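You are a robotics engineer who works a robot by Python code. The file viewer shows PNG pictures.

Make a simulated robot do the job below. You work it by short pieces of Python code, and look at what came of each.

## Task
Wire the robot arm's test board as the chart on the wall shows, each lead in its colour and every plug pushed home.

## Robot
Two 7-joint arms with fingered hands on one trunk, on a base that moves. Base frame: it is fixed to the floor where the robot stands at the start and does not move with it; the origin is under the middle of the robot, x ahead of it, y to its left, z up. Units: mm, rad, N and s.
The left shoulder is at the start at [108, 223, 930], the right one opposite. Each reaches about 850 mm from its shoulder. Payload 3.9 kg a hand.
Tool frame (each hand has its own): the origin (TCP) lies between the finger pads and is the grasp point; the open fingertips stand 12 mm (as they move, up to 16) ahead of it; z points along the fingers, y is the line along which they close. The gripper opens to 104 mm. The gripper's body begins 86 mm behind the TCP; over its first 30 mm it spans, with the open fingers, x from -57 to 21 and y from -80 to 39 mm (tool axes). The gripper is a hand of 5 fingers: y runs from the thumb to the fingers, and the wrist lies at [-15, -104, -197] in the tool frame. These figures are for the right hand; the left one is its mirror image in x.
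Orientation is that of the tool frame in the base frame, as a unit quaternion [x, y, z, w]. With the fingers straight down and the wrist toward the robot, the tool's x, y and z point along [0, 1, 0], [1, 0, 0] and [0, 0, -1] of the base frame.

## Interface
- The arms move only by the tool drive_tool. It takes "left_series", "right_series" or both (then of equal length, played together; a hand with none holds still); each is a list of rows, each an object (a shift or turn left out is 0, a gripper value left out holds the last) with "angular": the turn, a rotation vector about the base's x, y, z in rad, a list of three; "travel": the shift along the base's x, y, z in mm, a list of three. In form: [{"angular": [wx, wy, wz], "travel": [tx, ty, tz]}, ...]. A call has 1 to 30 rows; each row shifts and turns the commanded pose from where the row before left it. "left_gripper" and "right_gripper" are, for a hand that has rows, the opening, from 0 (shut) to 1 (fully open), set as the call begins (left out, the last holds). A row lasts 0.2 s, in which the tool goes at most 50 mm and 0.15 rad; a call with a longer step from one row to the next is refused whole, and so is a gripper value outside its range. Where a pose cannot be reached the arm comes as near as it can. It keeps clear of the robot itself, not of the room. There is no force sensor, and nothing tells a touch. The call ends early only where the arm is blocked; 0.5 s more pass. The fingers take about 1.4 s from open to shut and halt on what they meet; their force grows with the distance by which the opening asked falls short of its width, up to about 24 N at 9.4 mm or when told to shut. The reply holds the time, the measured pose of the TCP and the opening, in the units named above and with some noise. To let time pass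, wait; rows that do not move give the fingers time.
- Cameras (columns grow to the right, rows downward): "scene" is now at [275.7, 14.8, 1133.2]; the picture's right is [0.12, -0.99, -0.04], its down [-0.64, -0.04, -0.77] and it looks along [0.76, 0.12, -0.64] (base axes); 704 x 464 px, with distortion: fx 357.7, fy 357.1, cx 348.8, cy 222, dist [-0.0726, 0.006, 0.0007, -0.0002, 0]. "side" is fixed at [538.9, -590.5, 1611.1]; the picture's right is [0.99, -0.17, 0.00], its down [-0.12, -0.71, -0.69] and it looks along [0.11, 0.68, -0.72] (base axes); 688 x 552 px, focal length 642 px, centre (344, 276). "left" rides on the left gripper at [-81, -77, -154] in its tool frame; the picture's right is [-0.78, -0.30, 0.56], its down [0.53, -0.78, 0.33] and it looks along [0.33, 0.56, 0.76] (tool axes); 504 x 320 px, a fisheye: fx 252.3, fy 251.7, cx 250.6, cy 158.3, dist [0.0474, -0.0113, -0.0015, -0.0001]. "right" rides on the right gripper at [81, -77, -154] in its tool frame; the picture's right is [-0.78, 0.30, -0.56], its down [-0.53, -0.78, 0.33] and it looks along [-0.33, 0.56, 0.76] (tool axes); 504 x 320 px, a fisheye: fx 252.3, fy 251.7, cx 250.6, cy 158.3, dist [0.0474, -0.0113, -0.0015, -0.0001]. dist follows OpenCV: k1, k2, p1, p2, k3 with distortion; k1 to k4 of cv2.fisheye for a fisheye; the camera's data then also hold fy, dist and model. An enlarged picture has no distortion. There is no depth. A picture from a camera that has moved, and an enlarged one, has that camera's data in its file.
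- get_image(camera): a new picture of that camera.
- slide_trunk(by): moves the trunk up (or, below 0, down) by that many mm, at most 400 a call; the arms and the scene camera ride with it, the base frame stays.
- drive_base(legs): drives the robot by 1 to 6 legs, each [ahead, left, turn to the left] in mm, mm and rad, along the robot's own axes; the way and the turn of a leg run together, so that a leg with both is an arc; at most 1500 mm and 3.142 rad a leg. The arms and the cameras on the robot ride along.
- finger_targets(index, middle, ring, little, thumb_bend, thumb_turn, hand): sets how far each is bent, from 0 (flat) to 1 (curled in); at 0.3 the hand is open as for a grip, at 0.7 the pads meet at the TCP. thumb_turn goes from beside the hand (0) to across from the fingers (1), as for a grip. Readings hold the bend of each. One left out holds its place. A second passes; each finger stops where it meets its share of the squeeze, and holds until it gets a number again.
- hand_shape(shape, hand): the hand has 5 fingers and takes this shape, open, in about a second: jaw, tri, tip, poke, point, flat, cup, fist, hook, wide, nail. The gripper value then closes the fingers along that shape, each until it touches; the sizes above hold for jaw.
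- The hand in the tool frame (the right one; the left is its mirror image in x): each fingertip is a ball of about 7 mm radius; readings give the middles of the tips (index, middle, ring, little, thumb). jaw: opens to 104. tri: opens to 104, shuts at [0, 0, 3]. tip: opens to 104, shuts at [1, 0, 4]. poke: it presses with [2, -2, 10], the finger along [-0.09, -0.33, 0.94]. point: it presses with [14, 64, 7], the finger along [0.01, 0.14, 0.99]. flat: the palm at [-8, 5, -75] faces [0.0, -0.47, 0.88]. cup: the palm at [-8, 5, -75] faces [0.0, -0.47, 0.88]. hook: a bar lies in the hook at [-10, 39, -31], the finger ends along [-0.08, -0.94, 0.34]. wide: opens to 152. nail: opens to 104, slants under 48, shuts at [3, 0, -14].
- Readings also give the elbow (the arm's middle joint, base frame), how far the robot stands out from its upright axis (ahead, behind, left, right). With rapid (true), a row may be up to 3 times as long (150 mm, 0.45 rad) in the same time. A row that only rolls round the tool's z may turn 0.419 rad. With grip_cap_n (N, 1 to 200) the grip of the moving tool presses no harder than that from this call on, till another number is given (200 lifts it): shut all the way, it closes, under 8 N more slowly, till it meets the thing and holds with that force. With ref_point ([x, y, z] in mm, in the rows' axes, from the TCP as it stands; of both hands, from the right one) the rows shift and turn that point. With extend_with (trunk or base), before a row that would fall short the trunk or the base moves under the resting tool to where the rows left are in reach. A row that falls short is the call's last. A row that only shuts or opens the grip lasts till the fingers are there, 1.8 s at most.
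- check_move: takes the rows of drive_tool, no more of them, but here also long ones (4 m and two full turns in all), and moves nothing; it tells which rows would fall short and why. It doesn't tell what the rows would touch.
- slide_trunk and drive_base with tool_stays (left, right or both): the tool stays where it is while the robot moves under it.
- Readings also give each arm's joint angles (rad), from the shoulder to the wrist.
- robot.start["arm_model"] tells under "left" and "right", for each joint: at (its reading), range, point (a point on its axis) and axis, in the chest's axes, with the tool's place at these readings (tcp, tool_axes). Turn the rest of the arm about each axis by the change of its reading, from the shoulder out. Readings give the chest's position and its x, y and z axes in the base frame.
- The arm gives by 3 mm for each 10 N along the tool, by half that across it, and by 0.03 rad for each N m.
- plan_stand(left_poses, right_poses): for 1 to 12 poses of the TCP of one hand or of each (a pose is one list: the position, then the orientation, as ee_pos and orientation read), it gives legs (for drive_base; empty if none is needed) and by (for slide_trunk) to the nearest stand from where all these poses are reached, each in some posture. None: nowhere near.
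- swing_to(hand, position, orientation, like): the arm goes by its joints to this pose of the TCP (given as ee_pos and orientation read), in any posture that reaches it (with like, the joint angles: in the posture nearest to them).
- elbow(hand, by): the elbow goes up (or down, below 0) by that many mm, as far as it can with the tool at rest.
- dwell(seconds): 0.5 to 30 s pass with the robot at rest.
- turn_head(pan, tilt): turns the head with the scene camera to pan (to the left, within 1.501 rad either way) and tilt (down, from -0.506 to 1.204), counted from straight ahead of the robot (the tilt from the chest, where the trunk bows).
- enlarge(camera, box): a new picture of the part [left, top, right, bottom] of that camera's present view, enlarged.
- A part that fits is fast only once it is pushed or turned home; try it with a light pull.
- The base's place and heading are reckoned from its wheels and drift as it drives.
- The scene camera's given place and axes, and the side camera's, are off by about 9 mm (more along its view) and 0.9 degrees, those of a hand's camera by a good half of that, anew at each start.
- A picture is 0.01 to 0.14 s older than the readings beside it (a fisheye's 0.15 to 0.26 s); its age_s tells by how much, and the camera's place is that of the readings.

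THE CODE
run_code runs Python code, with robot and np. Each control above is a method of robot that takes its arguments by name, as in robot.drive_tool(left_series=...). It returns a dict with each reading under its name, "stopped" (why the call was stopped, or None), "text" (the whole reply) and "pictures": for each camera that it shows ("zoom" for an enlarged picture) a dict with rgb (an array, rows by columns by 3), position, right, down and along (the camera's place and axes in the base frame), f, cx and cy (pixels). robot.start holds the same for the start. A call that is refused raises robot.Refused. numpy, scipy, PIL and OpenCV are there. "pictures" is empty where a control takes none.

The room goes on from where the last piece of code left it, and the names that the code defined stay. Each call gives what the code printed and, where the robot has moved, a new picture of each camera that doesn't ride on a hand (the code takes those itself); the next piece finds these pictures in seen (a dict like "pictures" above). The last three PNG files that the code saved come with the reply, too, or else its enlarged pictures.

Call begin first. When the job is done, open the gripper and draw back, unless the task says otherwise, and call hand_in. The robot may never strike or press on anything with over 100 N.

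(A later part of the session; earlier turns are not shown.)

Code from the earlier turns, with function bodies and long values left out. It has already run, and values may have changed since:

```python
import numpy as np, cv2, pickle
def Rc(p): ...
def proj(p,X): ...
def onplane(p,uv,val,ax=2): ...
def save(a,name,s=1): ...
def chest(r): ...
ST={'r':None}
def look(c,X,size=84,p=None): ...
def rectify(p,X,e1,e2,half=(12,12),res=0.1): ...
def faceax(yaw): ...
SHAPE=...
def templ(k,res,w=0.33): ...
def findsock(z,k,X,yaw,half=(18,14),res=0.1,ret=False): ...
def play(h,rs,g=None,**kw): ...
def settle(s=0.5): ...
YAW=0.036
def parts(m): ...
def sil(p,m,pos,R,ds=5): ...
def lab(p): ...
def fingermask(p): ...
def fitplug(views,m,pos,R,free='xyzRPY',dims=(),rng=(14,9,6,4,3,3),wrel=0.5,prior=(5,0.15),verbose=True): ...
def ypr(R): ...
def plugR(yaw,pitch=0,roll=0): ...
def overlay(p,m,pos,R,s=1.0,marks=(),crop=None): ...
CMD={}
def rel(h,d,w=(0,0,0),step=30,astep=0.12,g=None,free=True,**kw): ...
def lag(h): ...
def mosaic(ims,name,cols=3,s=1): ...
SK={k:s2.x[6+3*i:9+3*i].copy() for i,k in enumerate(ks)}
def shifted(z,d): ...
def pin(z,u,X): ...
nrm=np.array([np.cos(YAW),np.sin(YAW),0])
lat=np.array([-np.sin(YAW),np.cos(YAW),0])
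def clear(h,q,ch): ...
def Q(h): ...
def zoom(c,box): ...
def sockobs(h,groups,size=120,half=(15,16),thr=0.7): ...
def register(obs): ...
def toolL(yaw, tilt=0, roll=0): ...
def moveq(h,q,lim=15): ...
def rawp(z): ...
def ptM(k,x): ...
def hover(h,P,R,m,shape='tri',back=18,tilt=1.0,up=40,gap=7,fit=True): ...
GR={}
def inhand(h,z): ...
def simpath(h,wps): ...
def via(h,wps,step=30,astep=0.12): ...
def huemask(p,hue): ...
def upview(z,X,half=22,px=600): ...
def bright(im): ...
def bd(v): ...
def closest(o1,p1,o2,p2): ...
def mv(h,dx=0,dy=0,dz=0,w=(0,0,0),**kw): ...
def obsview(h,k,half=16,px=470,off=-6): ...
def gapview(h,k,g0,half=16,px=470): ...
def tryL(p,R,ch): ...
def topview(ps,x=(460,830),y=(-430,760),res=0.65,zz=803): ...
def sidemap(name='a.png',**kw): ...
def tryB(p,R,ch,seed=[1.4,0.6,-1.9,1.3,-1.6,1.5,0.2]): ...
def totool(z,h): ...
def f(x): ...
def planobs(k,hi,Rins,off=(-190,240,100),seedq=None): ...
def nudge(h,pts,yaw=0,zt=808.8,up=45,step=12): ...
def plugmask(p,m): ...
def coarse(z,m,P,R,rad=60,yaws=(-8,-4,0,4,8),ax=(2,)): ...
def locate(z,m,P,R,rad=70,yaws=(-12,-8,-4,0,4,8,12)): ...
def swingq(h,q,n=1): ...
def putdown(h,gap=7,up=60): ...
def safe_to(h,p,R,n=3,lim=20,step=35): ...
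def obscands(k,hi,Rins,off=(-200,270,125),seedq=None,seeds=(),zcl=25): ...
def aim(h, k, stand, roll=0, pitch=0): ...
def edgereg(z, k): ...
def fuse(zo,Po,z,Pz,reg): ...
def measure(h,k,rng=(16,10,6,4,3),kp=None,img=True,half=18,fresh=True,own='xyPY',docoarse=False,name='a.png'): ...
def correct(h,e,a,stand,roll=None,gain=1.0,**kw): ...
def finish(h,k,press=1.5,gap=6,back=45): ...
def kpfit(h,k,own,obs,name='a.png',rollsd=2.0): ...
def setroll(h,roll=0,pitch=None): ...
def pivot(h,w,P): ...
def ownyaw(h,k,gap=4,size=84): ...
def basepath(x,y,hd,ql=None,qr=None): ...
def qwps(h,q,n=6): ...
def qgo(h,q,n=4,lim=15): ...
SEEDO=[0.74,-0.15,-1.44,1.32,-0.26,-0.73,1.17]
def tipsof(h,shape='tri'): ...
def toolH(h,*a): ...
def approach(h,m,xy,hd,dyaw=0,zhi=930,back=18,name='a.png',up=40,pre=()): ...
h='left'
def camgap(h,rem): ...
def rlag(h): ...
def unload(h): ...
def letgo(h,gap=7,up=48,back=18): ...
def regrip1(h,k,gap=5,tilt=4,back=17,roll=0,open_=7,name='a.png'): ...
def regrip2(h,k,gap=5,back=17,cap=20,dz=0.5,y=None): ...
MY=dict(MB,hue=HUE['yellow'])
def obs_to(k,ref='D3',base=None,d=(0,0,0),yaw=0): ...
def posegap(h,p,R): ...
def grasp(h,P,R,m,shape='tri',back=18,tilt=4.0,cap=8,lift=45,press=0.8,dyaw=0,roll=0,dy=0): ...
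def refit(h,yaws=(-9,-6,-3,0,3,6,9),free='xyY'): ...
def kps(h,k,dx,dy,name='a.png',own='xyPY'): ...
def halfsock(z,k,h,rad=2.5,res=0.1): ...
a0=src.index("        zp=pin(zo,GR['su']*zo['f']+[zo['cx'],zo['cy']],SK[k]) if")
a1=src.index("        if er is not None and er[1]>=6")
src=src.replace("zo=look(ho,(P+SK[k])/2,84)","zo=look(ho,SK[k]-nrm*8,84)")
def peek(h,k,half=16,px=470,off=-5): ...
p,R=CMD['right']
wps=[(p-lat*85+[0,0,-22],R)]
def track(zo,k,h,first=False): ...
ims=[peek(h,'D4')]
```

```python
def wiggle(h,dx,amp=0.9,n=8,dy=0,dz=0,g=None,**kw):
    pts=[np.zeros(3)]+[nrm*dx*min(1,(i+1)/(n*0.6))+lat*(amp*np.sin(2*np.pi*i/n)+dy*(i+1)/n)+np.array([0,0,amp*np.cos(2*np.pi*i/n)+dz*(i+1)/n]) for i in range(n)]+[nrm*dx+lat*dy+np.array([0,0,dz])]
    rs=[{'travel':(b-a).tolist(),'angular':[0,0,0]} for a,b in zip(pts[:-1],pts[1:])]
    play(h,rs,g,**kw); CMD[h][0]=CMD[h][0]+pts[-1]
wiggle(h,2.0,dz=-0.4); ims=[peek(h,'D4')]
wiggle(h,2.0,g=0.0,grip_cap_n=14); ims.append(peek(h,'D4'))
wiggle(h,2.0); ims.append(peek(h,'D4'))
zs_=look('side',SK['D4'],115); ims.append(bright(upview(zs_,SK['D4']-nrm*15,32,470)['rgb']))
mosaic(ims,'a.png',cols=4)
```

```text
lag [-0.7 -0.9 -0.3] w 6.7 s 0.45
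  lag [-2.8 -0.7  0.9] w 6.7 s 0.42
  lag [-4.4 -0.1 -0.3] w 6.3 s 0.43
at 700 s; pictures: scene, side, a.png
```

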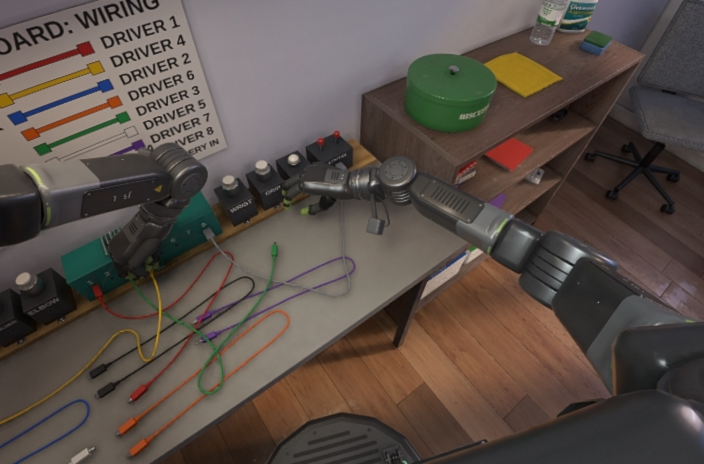

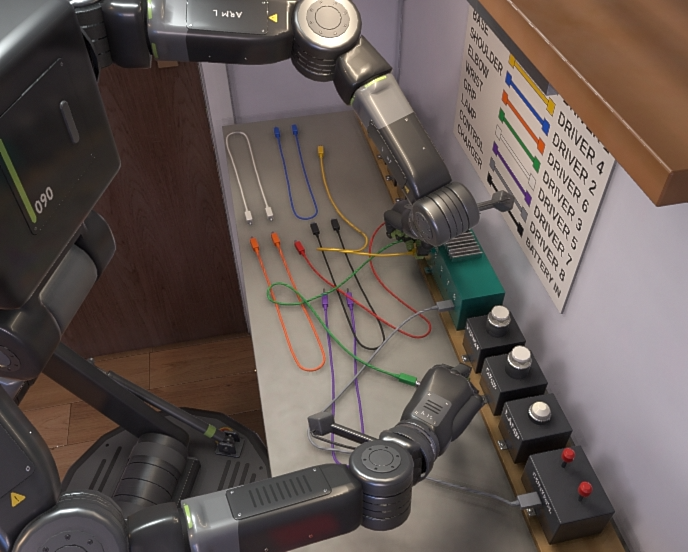

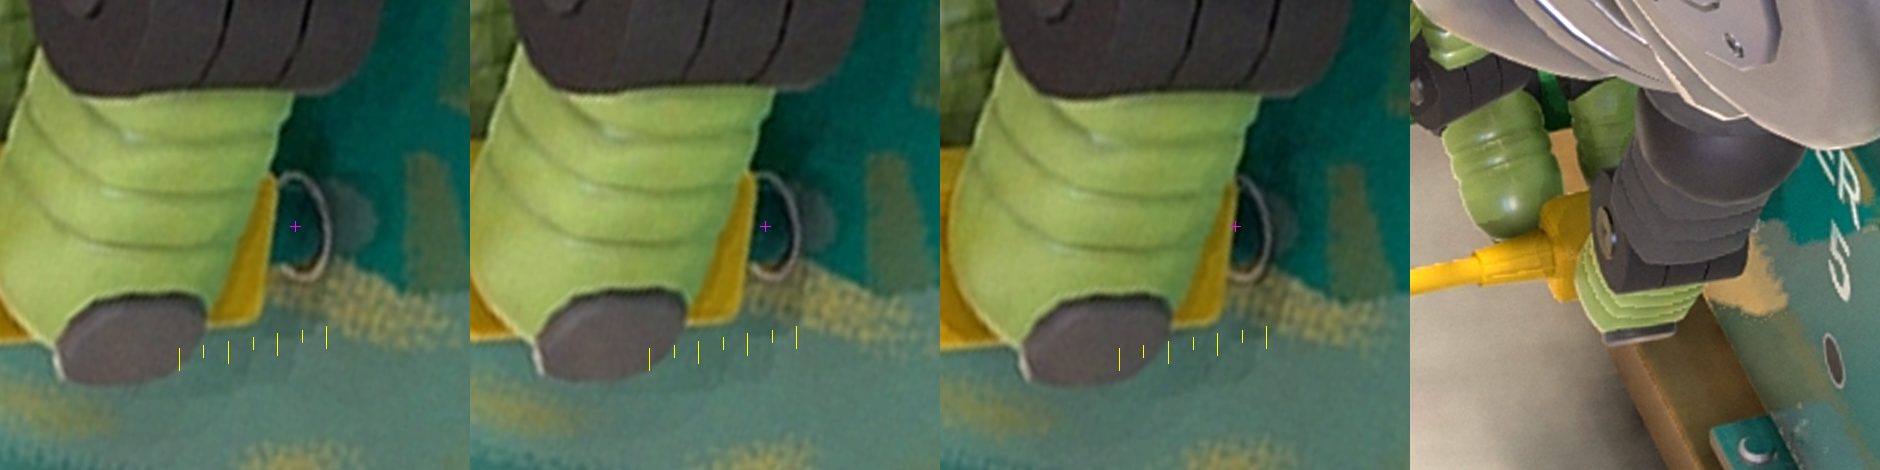

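```python
wiggle(h,1.5,amp=0.7,g=0.0,grip_cap_n=19); ims=[peek(h,'D4')]
wiggle(h,1.5,amp=0.7); ims.append(peek(h,'D4'))
zs_=look('side',SK['D4'],115); ims.append(bright(upview(zs_,SK['D4']-nrm*15,32,470)['rgb']))
mosaic(ims,'a.png',cols=4); print(camgap(h,0))
```

```text
lag [-5.5 -0.3 -0.1] w 6.3 s 0.43
  lag [-6.2 -0.9  0.4] w 6.3 s 0.43
12.260597114366533
at 705 s; pictures: scene, side, a.png
```

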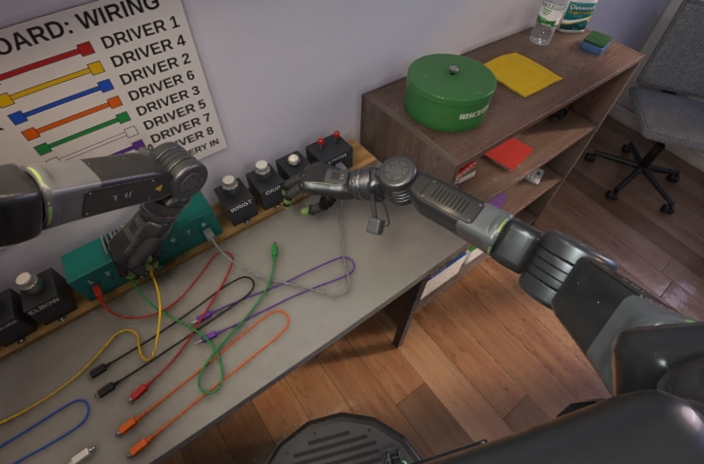

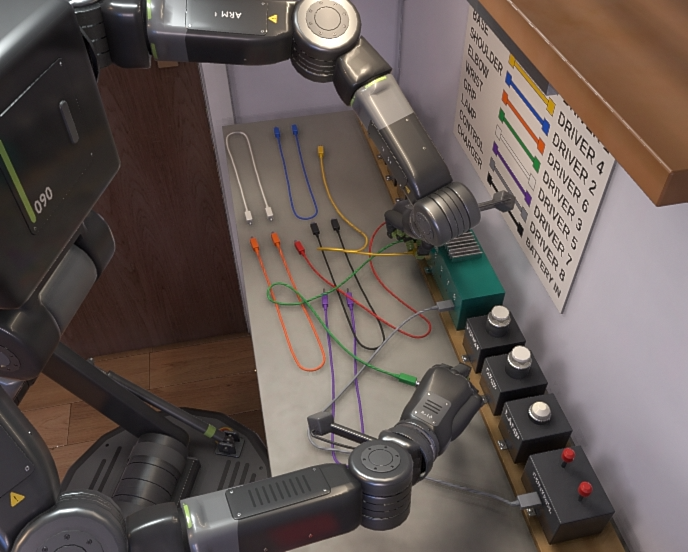

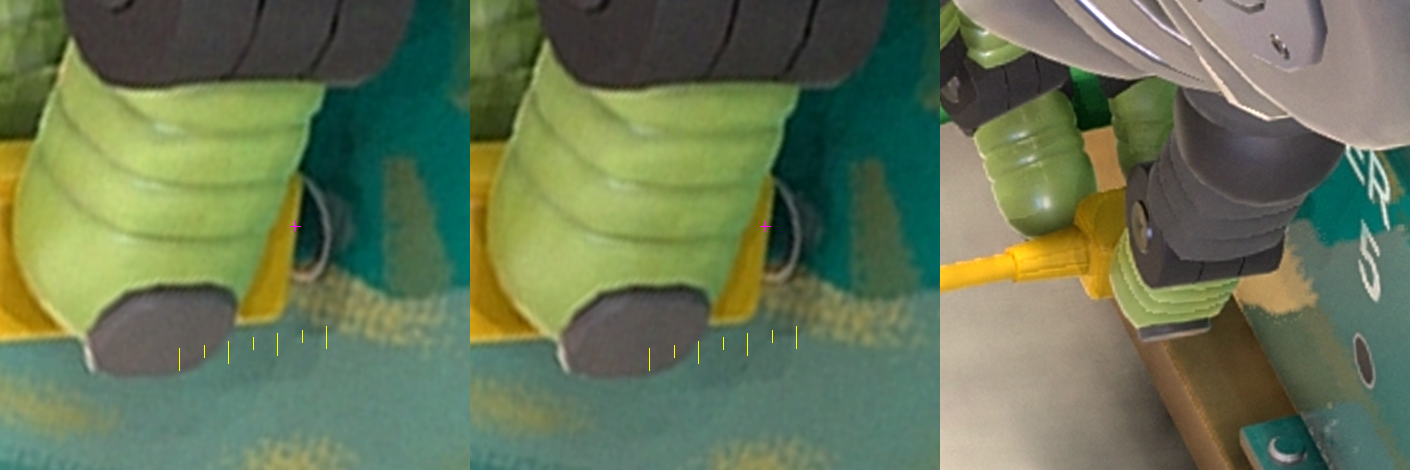

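```python
wiggle(h,0.0,amp=0.6,dz=-1.3,g=0.0,grip_cap_n=24); ims=[peek(h,'D4')]
wiggle(h,1.2,amp=0.6); ims.append(peek(h,'D4'))
z=look(h,CMD[h][0]+nrm*5+lat*10+[0,0,10],110); ims.append(bright(z['rgb']))
mosaic(ims,'a.png',cols=4)
```

```text
lag [-4.4 -0.9  0.7] w 4.9 s 0.16
  lag [-3.2 -0.9  0.7] w 4.8 s 0.28
at 710 s; pictures: scene, side, a.png
```

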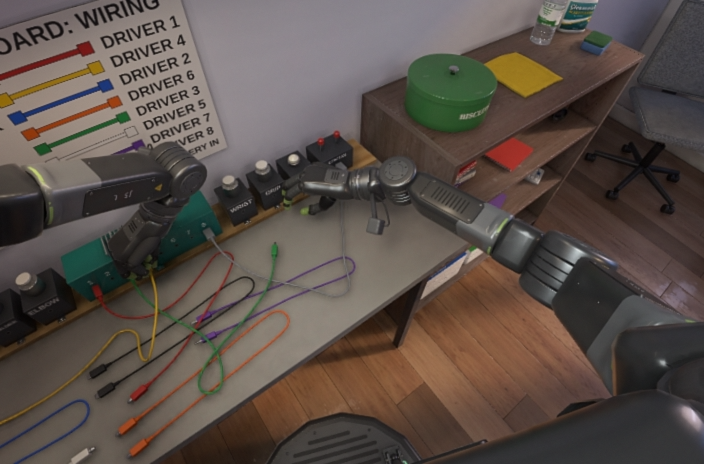

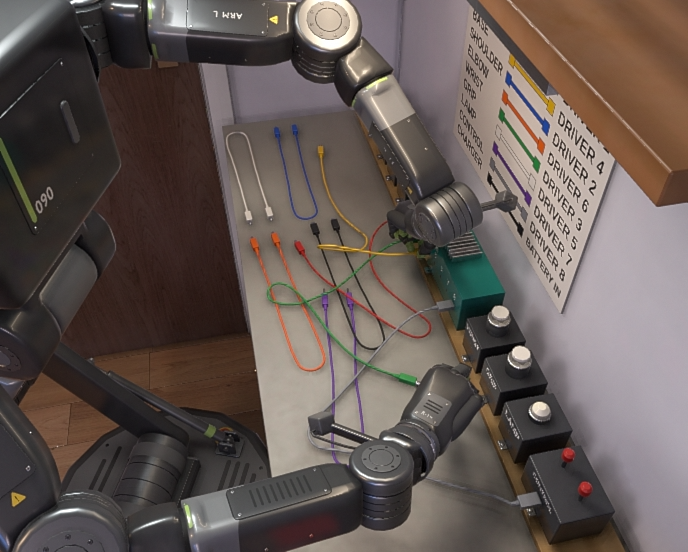

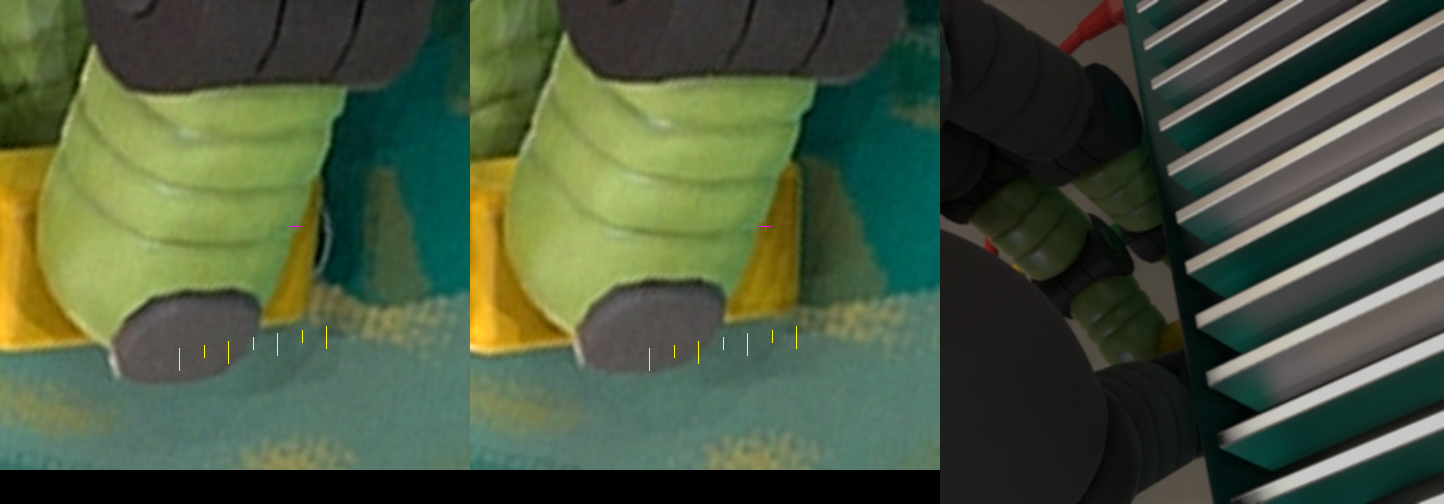

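```python
def finish(h,k,press=1.0,gap=5,back=45):
    m=GR[h]['m']; ims=[]
    if press: mv(h,press)
    ims.append(peek(h,k)); l=np.clip(bd(lag(h))[0],-6,-2)
    mv(h,l-2.2); ims.append(peek(h,k)); mv(h,1.8)
    rel(h,[0,0,0],g=(m['W']+gap)/104,grip_cap_n=6); settle()
    up=-CMD[h][1][:,2]; rel(h,up*14-nrm*1.5,step=5,free=False); rel(h,up*24-nrm*6,step=10); rel(h,-nrm*back+[0,0,25])
    ims.append(peek(h,k)); zs_=look('side',SK[k],115); ims.append(bright(upview(zs_,SK[k]-nrm*8,26,470)['rgb']))
    mosaic(ims,'a.png',cols=4)
finish(h,'D4')
```

```text
lag [-4.  -0.5  0.6] w 4.7 s 0.30
  lag [ 1.4 -0.7 -0.4] w 4.3 s 0.31
  lag [-0.6  0.  -1.4] w 17.0 s 0.35
at 718 s; pictures: scene, side, a.png
```

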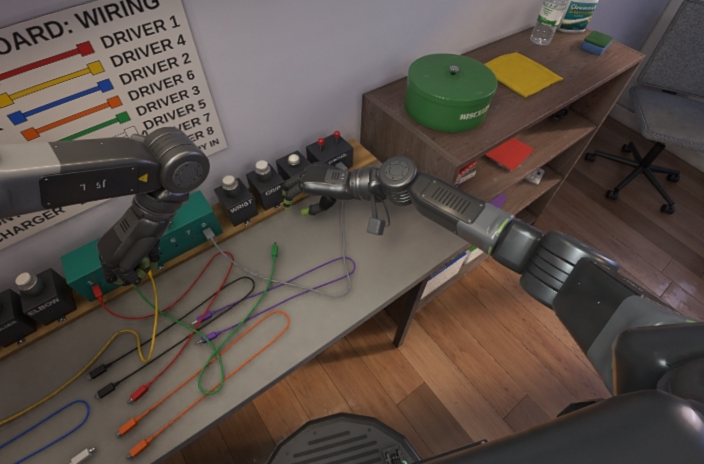

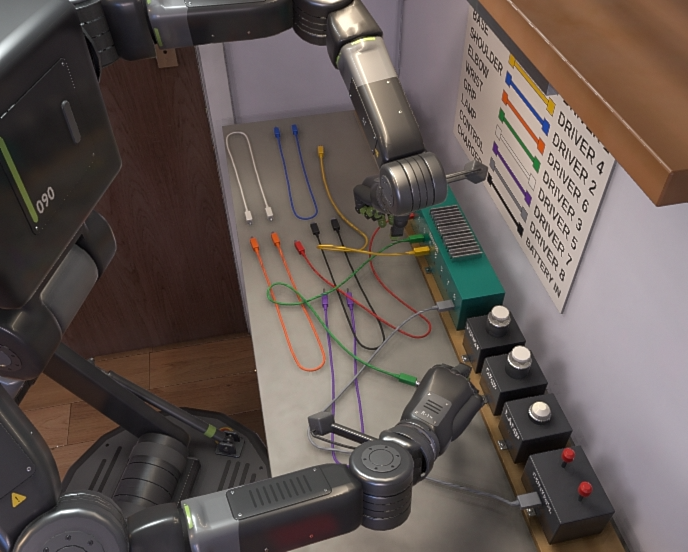

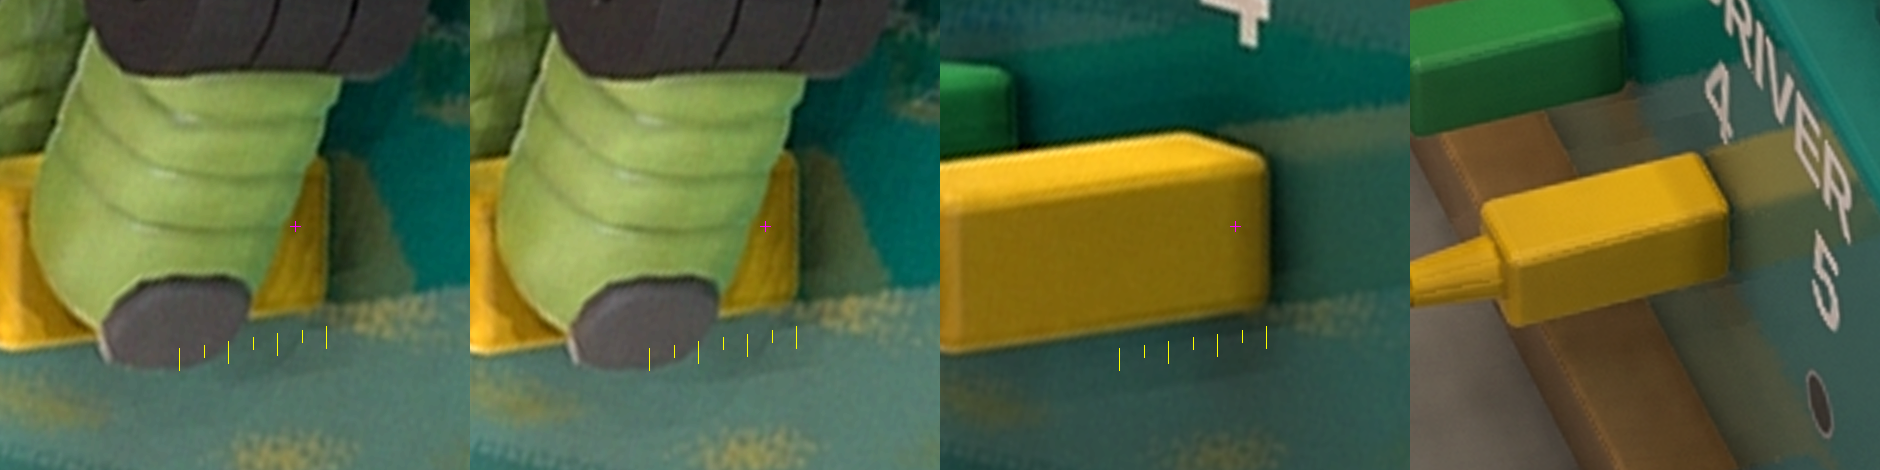

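```python
zs_=look('side',[675,570,804],115); Pg,Rg_=coarse(zs_,MY,np.array([675,570,804.5]),plugR(np.radians(90)),rad=90,yaws=(-20,-10,0,10,20)); print(Pg,ypr(Rg_))
pre=[(np.array([690,250,960.]),toolL(np.radians(20),0.1))]
P1,R1=approach(h,MY,Pg[:2]-[0,8],ypr(Rg_)[0],pre=pre)
C_=obscands('BASE','left',toolL(YAW+0.1,0.07),off=(-225,320,120),seeds=[SEEDO,[0.65,0.31,-0.88,1.4,1.48,-0.54,-0.88]],zcl=45)
```

```text
[672.79 569.49 804.5 ] [80. -0.  0.]
[(195, (72, 'back'), np.float64(0.0)), (337, (69, 'back'), np.float64(0.0)), (522, (69, 'back'), np.float64(0.0))] [ 1.58  1.3  -2.21  1.27 -1.32  1.6   0.07] ['every row is in reach']
fit n 116 inl 0.74 pos [671.48 565.66 804.5 ] ypr [83.36 -0.    0.  ] {}
[ 1.52  1.32 -2.12  1.3  -1.36  1.63  0.1 ] (np.float64(32.64275128216127), 'table')
  [ 0.69  0.1  -1.3   1.47  1.68  0.15 -1.03] 1.7 cam [-274. -370.  126.] [-37.  -0.] gap 141.0 tcp [710. 182. 958.] rot 0.41
  [ 1.02 -0.11 -1.58  1.22 -0.31 -0.18  1.02] 0.0 cam [-229. -323.  121.] [-26. -13.] gap 85.0 tcp [748. 238. 933.] rot 0.36
  [ 0.97 -0.11 -1.58  1.14  1.97  0.08 -1.  ] 0.1 cam [-232. -325.  121.] [-24.  -7.] gap 93.0 tcp [735. 246. 912.] rot 0.2
  ins q [ 1.41  1.27 -1.99  1.61 -2.11  1.49 -0.54] 0.0
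at 723 s; pictures: scene, side, a.png
```

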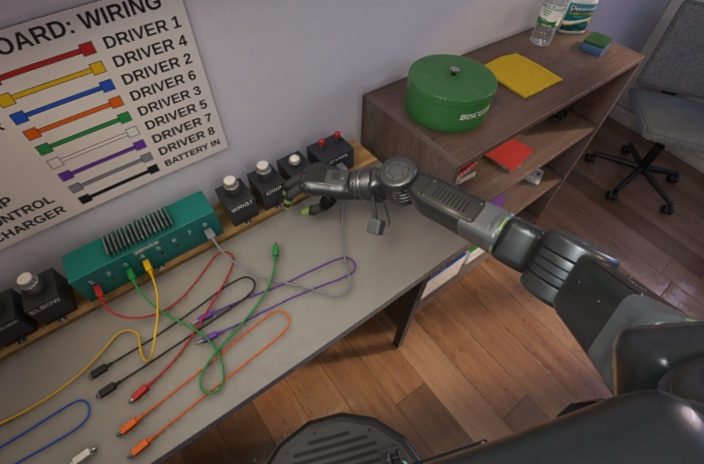

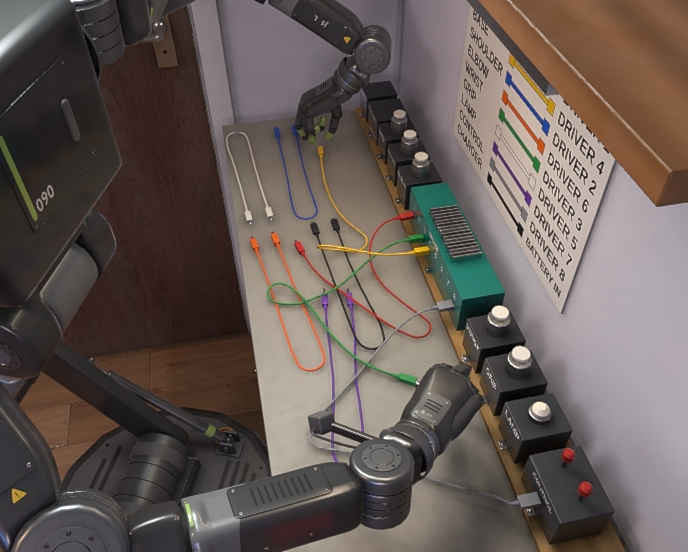

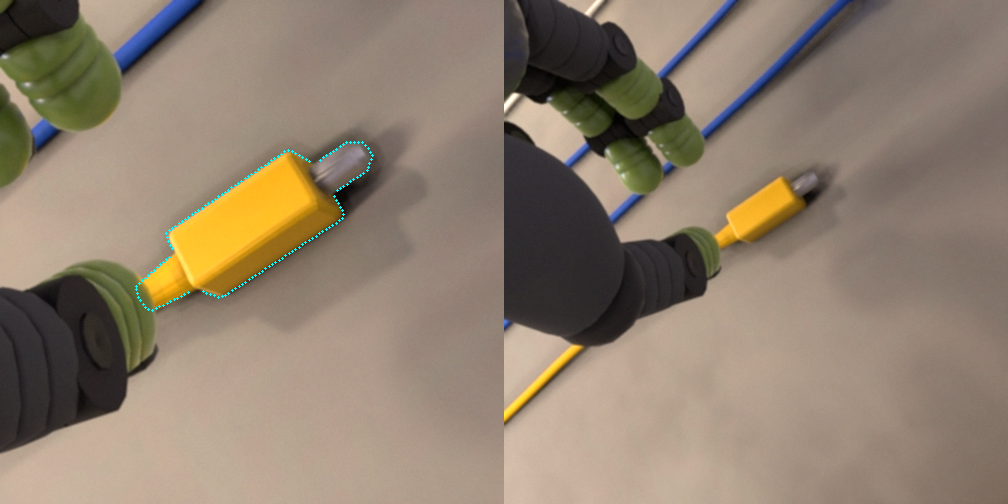

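```python
ims=grasp(h,P1,R1,MY,back=17.3); ims.append(refit(h))
mosaic(ims,'a.png')
def obsgo(ho,p,R,lift=60,back=40):
    p0,R0=CMD[ho]; z=max(p0[2],p[2])+lift
    wps=[(np.r_[p0[0]-back,p0[1],z],R0),(np.r_[p[0]-back,p[1],z],R),(p,R)]
    if not simpath(ho,wps): raise RuntimeError('path')
    via(ho,wps,step=40,astep=0.14); print(Q(ho),clear(ho,Q(ho),chest(ST['r'])))
obsgo('right',C_[2][2],C_[2][3],lift=40)
o=sockobs('right',[['BASE'],['SH'],['OUT','IN'],['CH'],['EL']])
```

```text
descend [(810.0, -0.7), (808.5, 0.6), (807.0, 1.8), (805.5, 3.2)] contact 808.75
fit n 46 inl 0.9 pos [672.95 566.45 804.5 ] ypr [72.58 -0.    0.  ] {}
width 7.4
fit n 80 inl 0.91 pos [673.2  565.2  850.44] ypr [82.53  0.02 -0.03] {}
[ 17.58  25.12 197.94]
[(529, (91, 'boxes'), np.float64(0.0)), (197, (144, 'boxes'), np.float64(0.0)), (197, (88, 'boxes'), np.float64(0.1))] [ 0.86 -0.11 -1.42  1.15  0.89 -0.05 -0.08] ['every row is in reach']
[ 0.87 -0.11 -1.44  1.16  0.69 -0.05  0.13] (np.float64(46.943559492971374), 'boxes')
   BASE 0.88 [2.9 0.6]   SH 0.85 [2.  0.2]   OUT 0.79 [3.3 1. ]   IN 0.92 [3.8 1.2]   CH 0.9 [4.7 1.6]   EL 0.81 [ 0.9 -0.1]
at 737 s; pictures: scene, side, a.png
```

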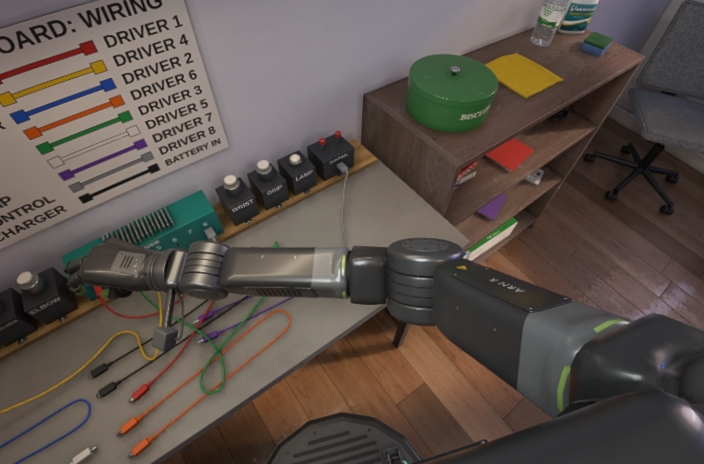

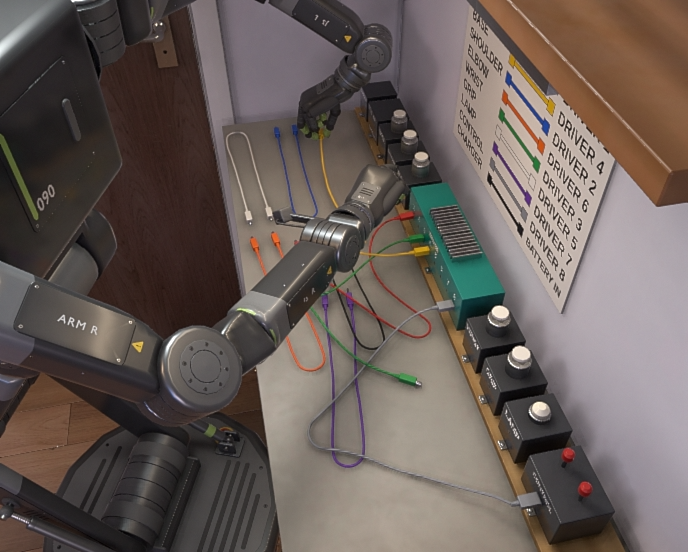

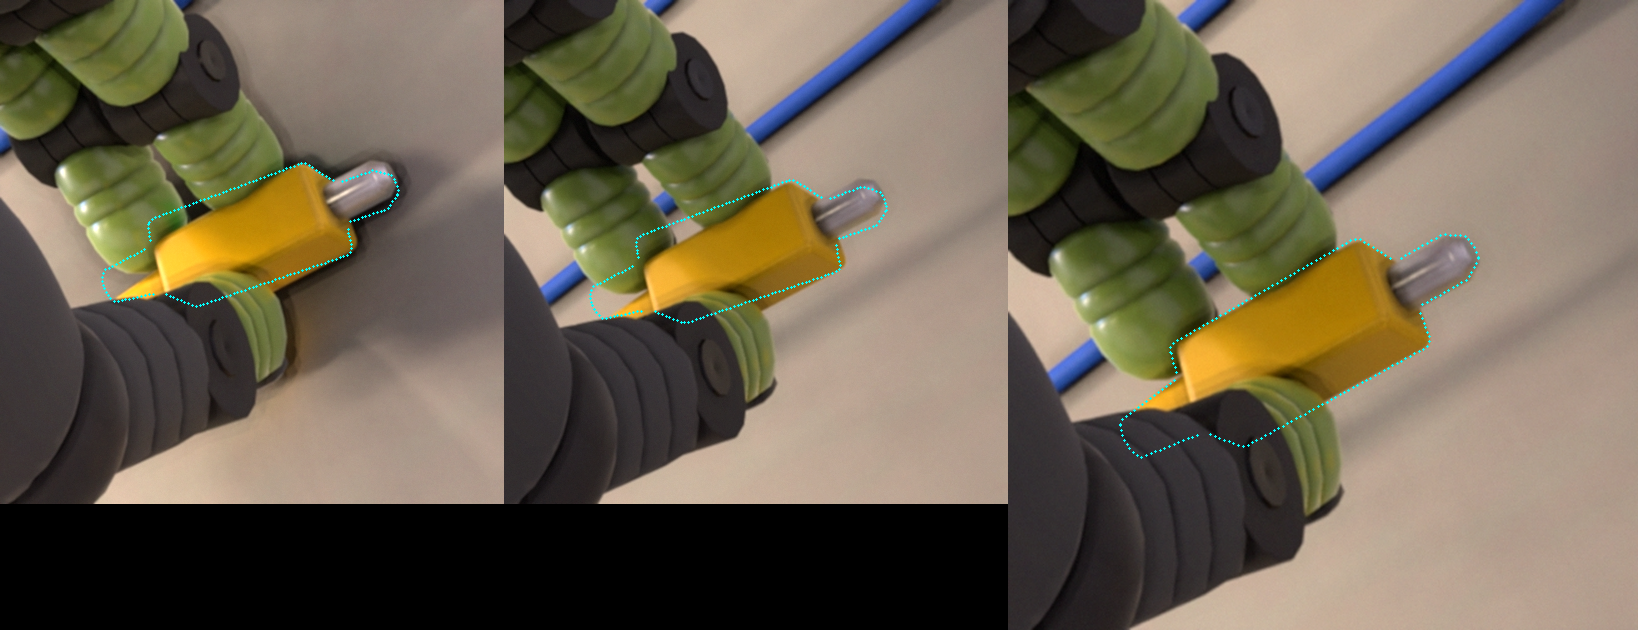

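```python
def carry(h,k,mids,stand=13,roll=0,down=45,backoff=15):
    p,R=aim(h,k,stand,roll=np.radians(roll)); wps=list(mids)+[(p-nrm*backoff+[0,0,down],R),(p,R)]
    print('hand ypr',ypr(R@np.diag([-1,1,-1]) if h=='left' else R@np.diag([1,-1,-1])).round(1))
    if not simpath(h,wps): raise RuntimeError('path')
    via(h,wps[:-1],step=30); via(h,wps[-1:],step=12); GR['sk']=None
    e,a=measure(h,k,docoarse=True,rng=(8,5,3,3),img=False); mosaic(GR['ims']+[GR['v']['rgb']],'a.png'); return e,a
e,a=carry(h,'BASE',[(np.array([670,540,900.]),toolL(np.radians(60),0.07))])
```

```text
hand ypr [2.6 4.2 0.2]
[(180, (73, 'back'), np.float64(0.0)), (126, (59, 'back'), np.float64(0.0)), (97, (42, 'boxes'), np.float64(0.0))] [ 1.59  1.27 -2.18  1.65 -2.11  1.44 -0.57] ['every row is in reach']
sock 0.83 tip [-11.32  -2.79   3.79] ypr [-2.6  4.  -0.1] own shift [-0.1  2.3  1.1] edge (1.1, 42, 42) w 6.8 lag [-0.5 -0.9  0.7] depth 195.8
at 742 s; pictures: scene, side, a.png
```

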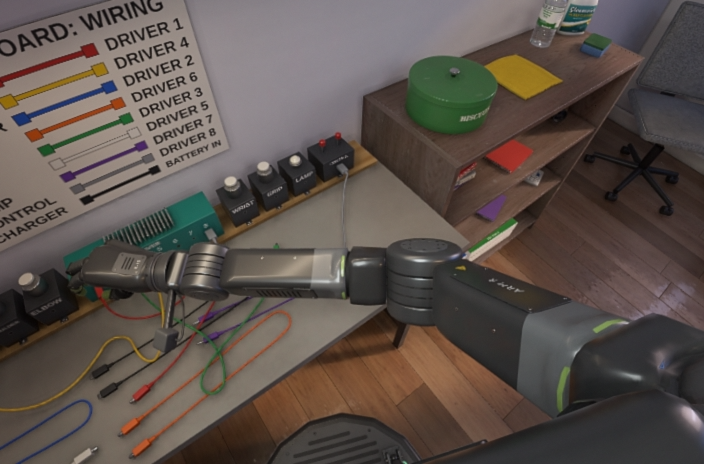

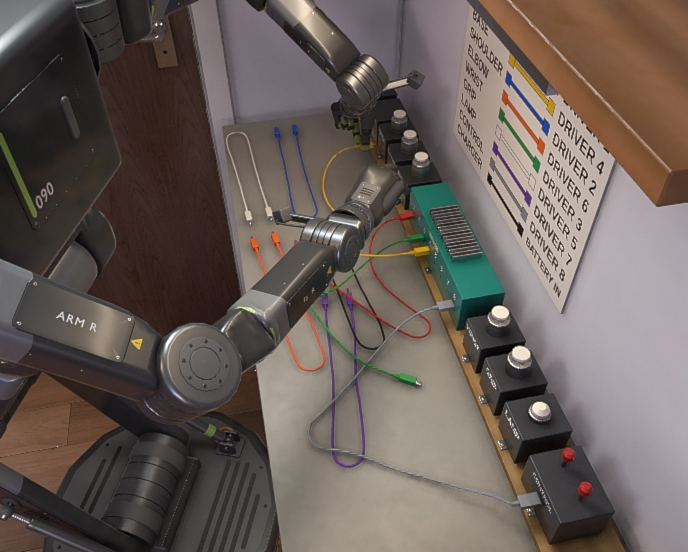

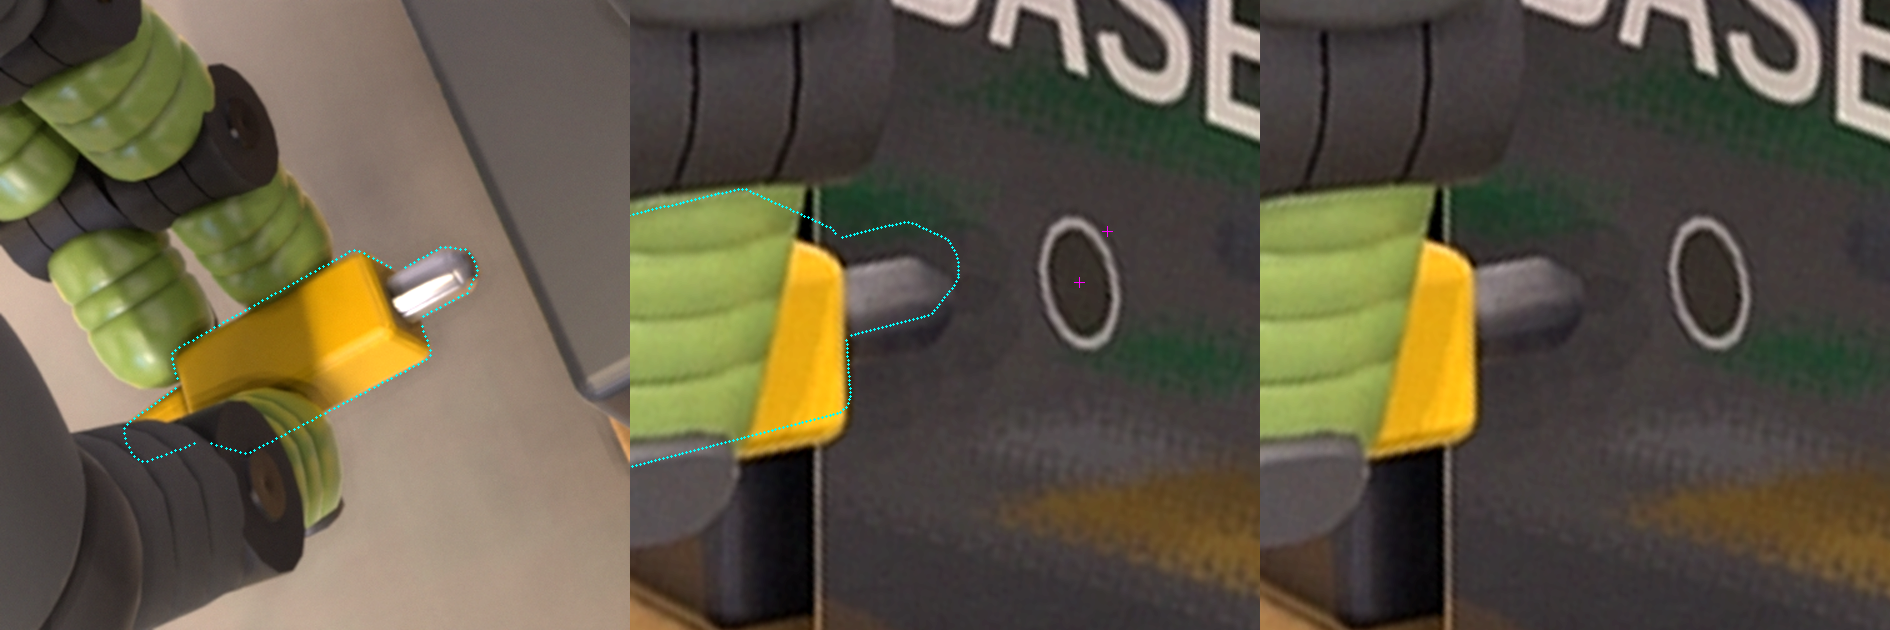

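```python
def edgesearch(v,m,P,R,rad=60):
    S,_=sil(v,m,P,R,ds=4); L=lab(v); Gx=cv2.Sobel(L,cv2.CV_32F,1,0,ksize=5)/128; Gy=cv2.Sobel(L,cv2.CV_32F,0,1,ksize=5)/128; fm=fingermask(v); H_,W_=fm.shape; ps=parts(m)
    Gx[fm>0]=0; Gy[fm>0]=0; sc=np.zeros((2*rad+1,2*rad+1)); pad=rad+2
    Gx=np.pad(Gx,((pad,pad),(pad,pad),(0,0))); Gy=np.pad(Gy,((pad,pad),(pad,pad),(0,0)))
    for i,a_,b_,t,pt,n in S:
        X=ps[i][a_]*(1-t)+ps[i][b_]*t
        if i==2 or (i==0 and (X[0]<-7 or X[2]>m['H']/2-1.2)): continue
        x,y=int(round(pt[0])),int(round(pt[1]))
        if not(0<=x<W_ and 0<=y<H_): continue
        sl=(slice(y+pad-rad,y+pad+rad+1),slice(x+pad-rad,x+pad+rad+1)); g=np.linalg.norm(Gx[sl]*n[0]+Gy[sl]*n[1],axis=2); gt=np.linalg.norm(-Gx[sl]*n[1]+Gy[sl]*n[0],axis=2)
        g=np.maximum(0,g-0.7*gt); sc+=np.sqrt(g) if i==1 else 0.7*np.sqrt(g)
    j,i=np.unravel_index(cv2.GaussianBlur(sc,(0,0),1.5).argmax(),sc.shape); return np.array([i-rad,j-rad])
def meas(h,k,fresh=True,own='xyY',shift=None,name='a.png',rad=50):
    ho='left' if h=='right' else 'right'; m=GR[h]['m']
    if fresh:
        settle(); z=look(h,CMD[h][0]+nrm*10+[0,0,-6],84); zo=look(ho,SK[k]-nrm*8,84); zp,sc_=track(zo,k,h); er=edgereg(z,k)
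        if er is not None and er[1]>=6 and abs(er[0])<5: z=shifted(z,nrm*er[0])
        else: er=None
        GR['last']=(z,zp,sc_,er)
    z,zp,sc_,er=GR['last']; P,R=inhand(h,z)
    if own: P,R,_=fitplug([z],m,P,R,free=own,rng=(9,6,4,3),verbose=False,prior=(2,0.05))
    if fresh or shift is None:
        v=upview(zp,(P+SK[k])/2+nrm*2,max(18,np.linalg.norm(P-SK[k])*0.75),630); v['rgb']=bright(v['rgb']); GR['v']=v
    v=GR['v']
    if shift is None:
        P0=P+lat*GR.get('oy',{}).get(h,0); u=proj(v,P0)+edgesearch(v,m,P0,R,rad)
    else: u=proj(v,GR[h]['P'])+shift
    X=fuse(zp,onplane(v,u,P[1],1),z,P,er is not None)
    zs_=pin(z,proj(z,P),X); GR[h].update(p=Rc(z).T@(X-zs_['position']),R=Rc(z).T@R,P=X,Rw=R)
    tip=X+R@[m['P'],0,0]; e=bd(tip-SK[k]); a=ypr(R)-[np.degrees(YAW),0,0]
    print('sock %.2f'%sc_,'tip',e,'ypr',a.round(1),'own shift',bd(zs_['position']-z['position']).round(1),'edge',er and (round(er[0],1),er[1],er[2]),'w',ST['r'][h+'_width'],'depth',GR[h]['p'][2].round(1))
    mosaic([overlay(dict(zs_,rgb=bright(z['rgb'])),m,X,R,1.25),overlay(v,m,X,R,marks=[SK[k],tip-nrm*e[0]]),v['rgb']],name)
    return e,a
setroll(h,0,0.5); e,a=meas(h,'BASE',fresh=False)
```

```text
sock 0.83 tip [-11.52  -2.67   1.62] ypr [-0.3  0.5 -0. ] own shift [-0.1  1.3  0.7] edge (1.1, 42, 42) w 6.8 depth 197.1
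at 742 s; pictures: a.png
```

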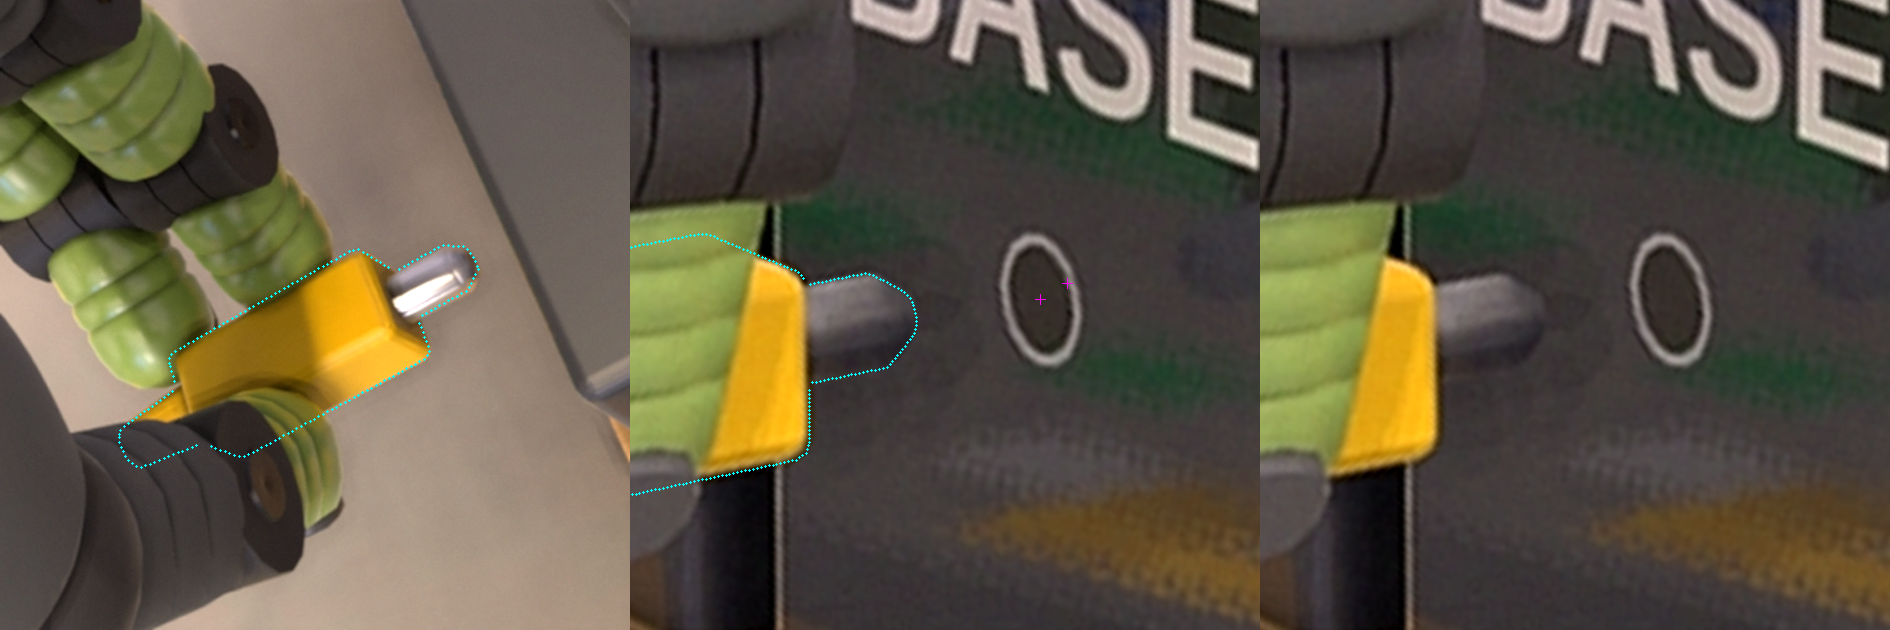

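```python
correct(h,e,a*[1,0,0],3.0); e,a=meas(h,'BASE',rad=35)
z=GR['last'][0]; zz=look(h,SK['BASE']+[0,0,30],200); save(bright(zz['rgb']),'b.png',1.5); GR['zz']=zz
```

```text
sock 0.84 tip [-2.65 -0.57 -0.39] ypr [-0.3  0.5 -0. ] own shift [-0.   0.5  0.2] edge (0.6, 26, 42) w 6.8 depth 196.8
at 743 s; pictures: scene, side, a.png, b.png
```

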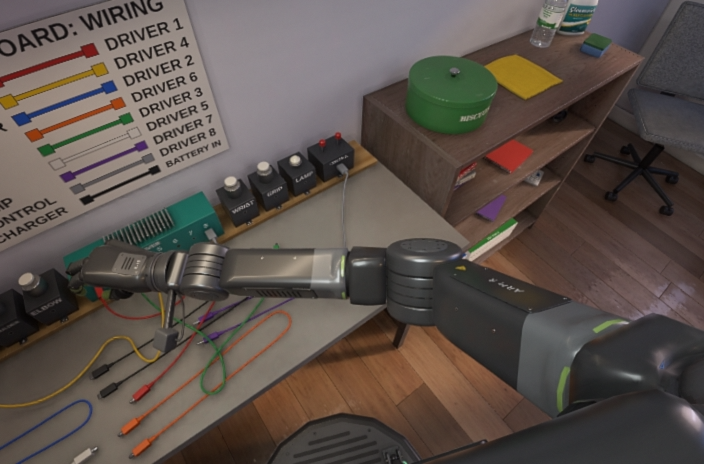

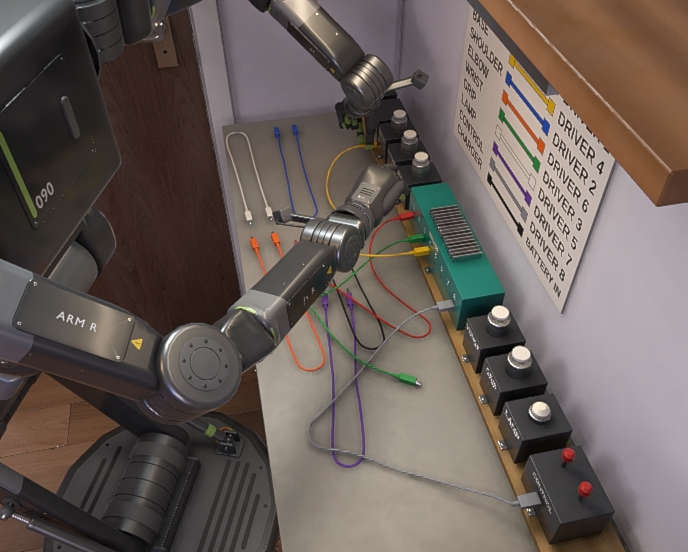

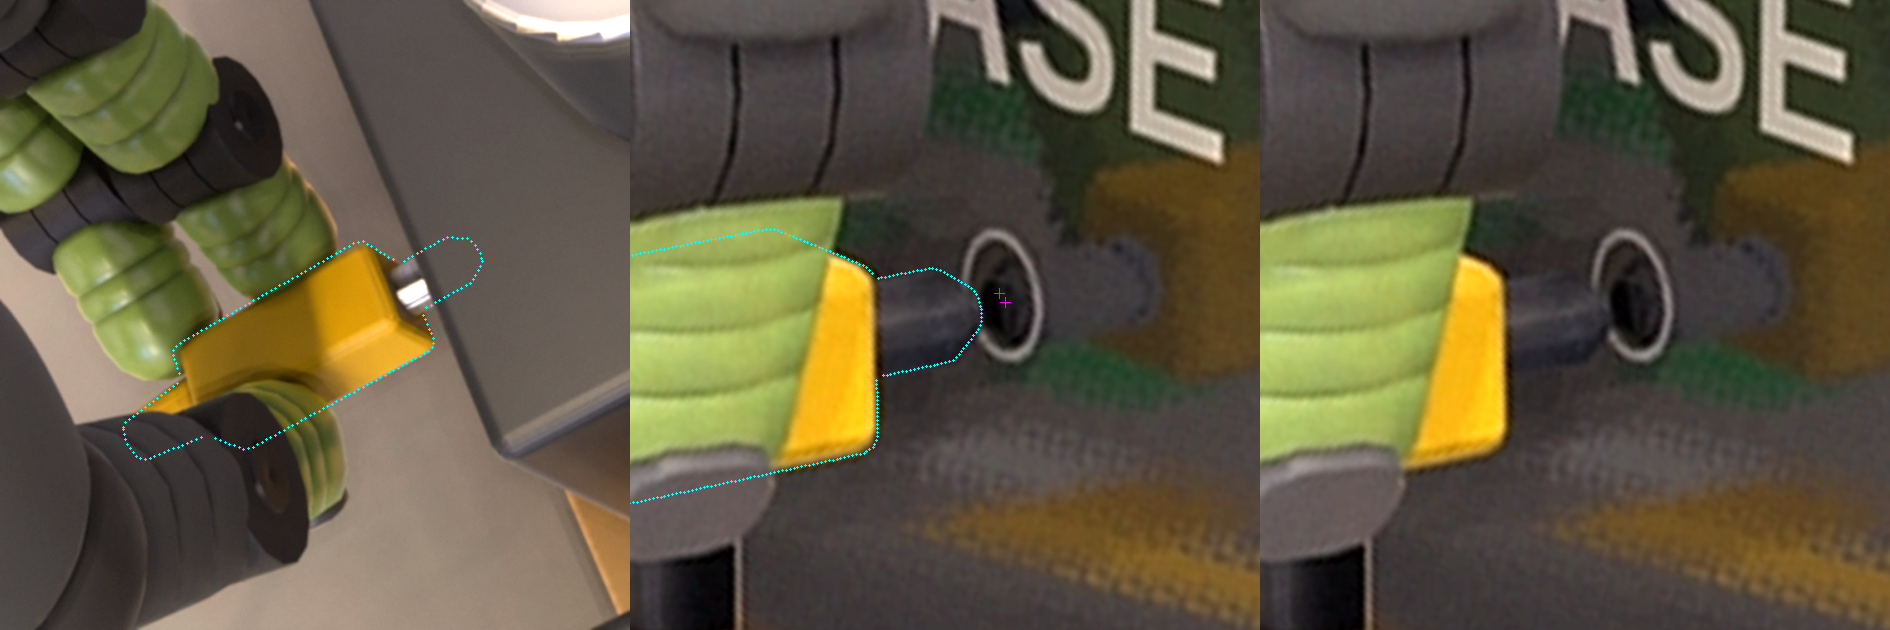

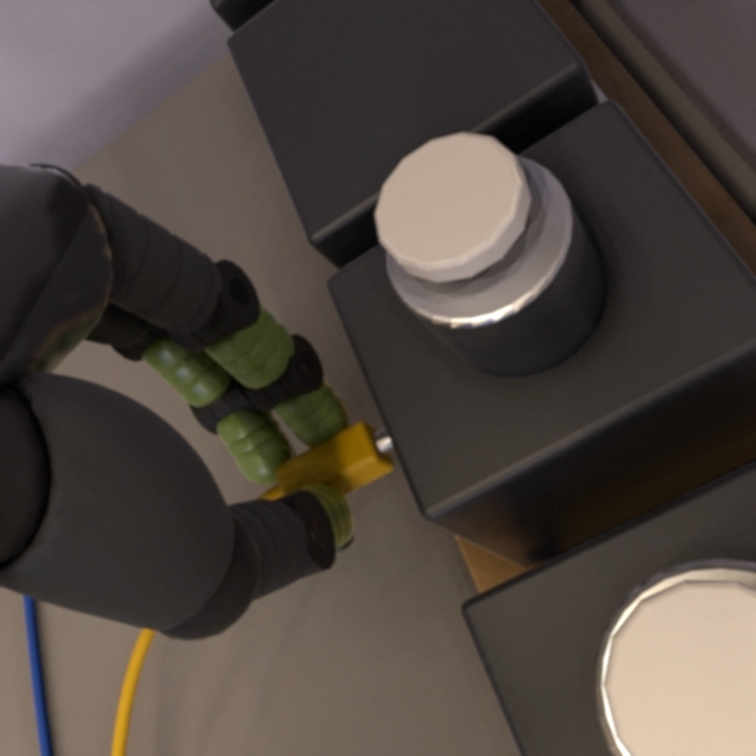

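```python
zz=GR['zz']; P,R=inhand(h,zz); tip=P+R@[9.5,0,0]
for zt in (874.9,873,877):
    A=bd(onplane(zz,(np.array((328,279))+.5)/1.5-.5,zt)-tip); B=bd(onplane(zz,(np.array((424,518))+.5)/1.5-.5,zt)-tip); print(zt,A,B,(A+B)/2,A[1]-B[1])
print(bd(tip-SK['BASE']),bd(zz['position']-SK['BASE']))
zs_=look('side',SK['BASE'],115); save(bright(upview(zs_,SK['BASE']-nrm*8,30,700)['rgb']),'a.png')
```

```text
874.9 [ 3.55 25.31 30.32] [  2.91 -31.85  30.32] [ 3.23 -3.27 30.32] 57.1644558633877
873 [ 2.99 26.76 28.42] [  2.34 -31.17  28.42] [ 2.67 -2.2  28.42] 57.92832290633533
877 [ 4.17 23.71 32.42] [  3.54 -32.61  32.42] [ 3.85 -4.45 32.42] 56.320181763287735
[-3.25 -1.04 -0.62] [ 42.15 -83.97 171.89]
at 743 s; pictures: a.png
```

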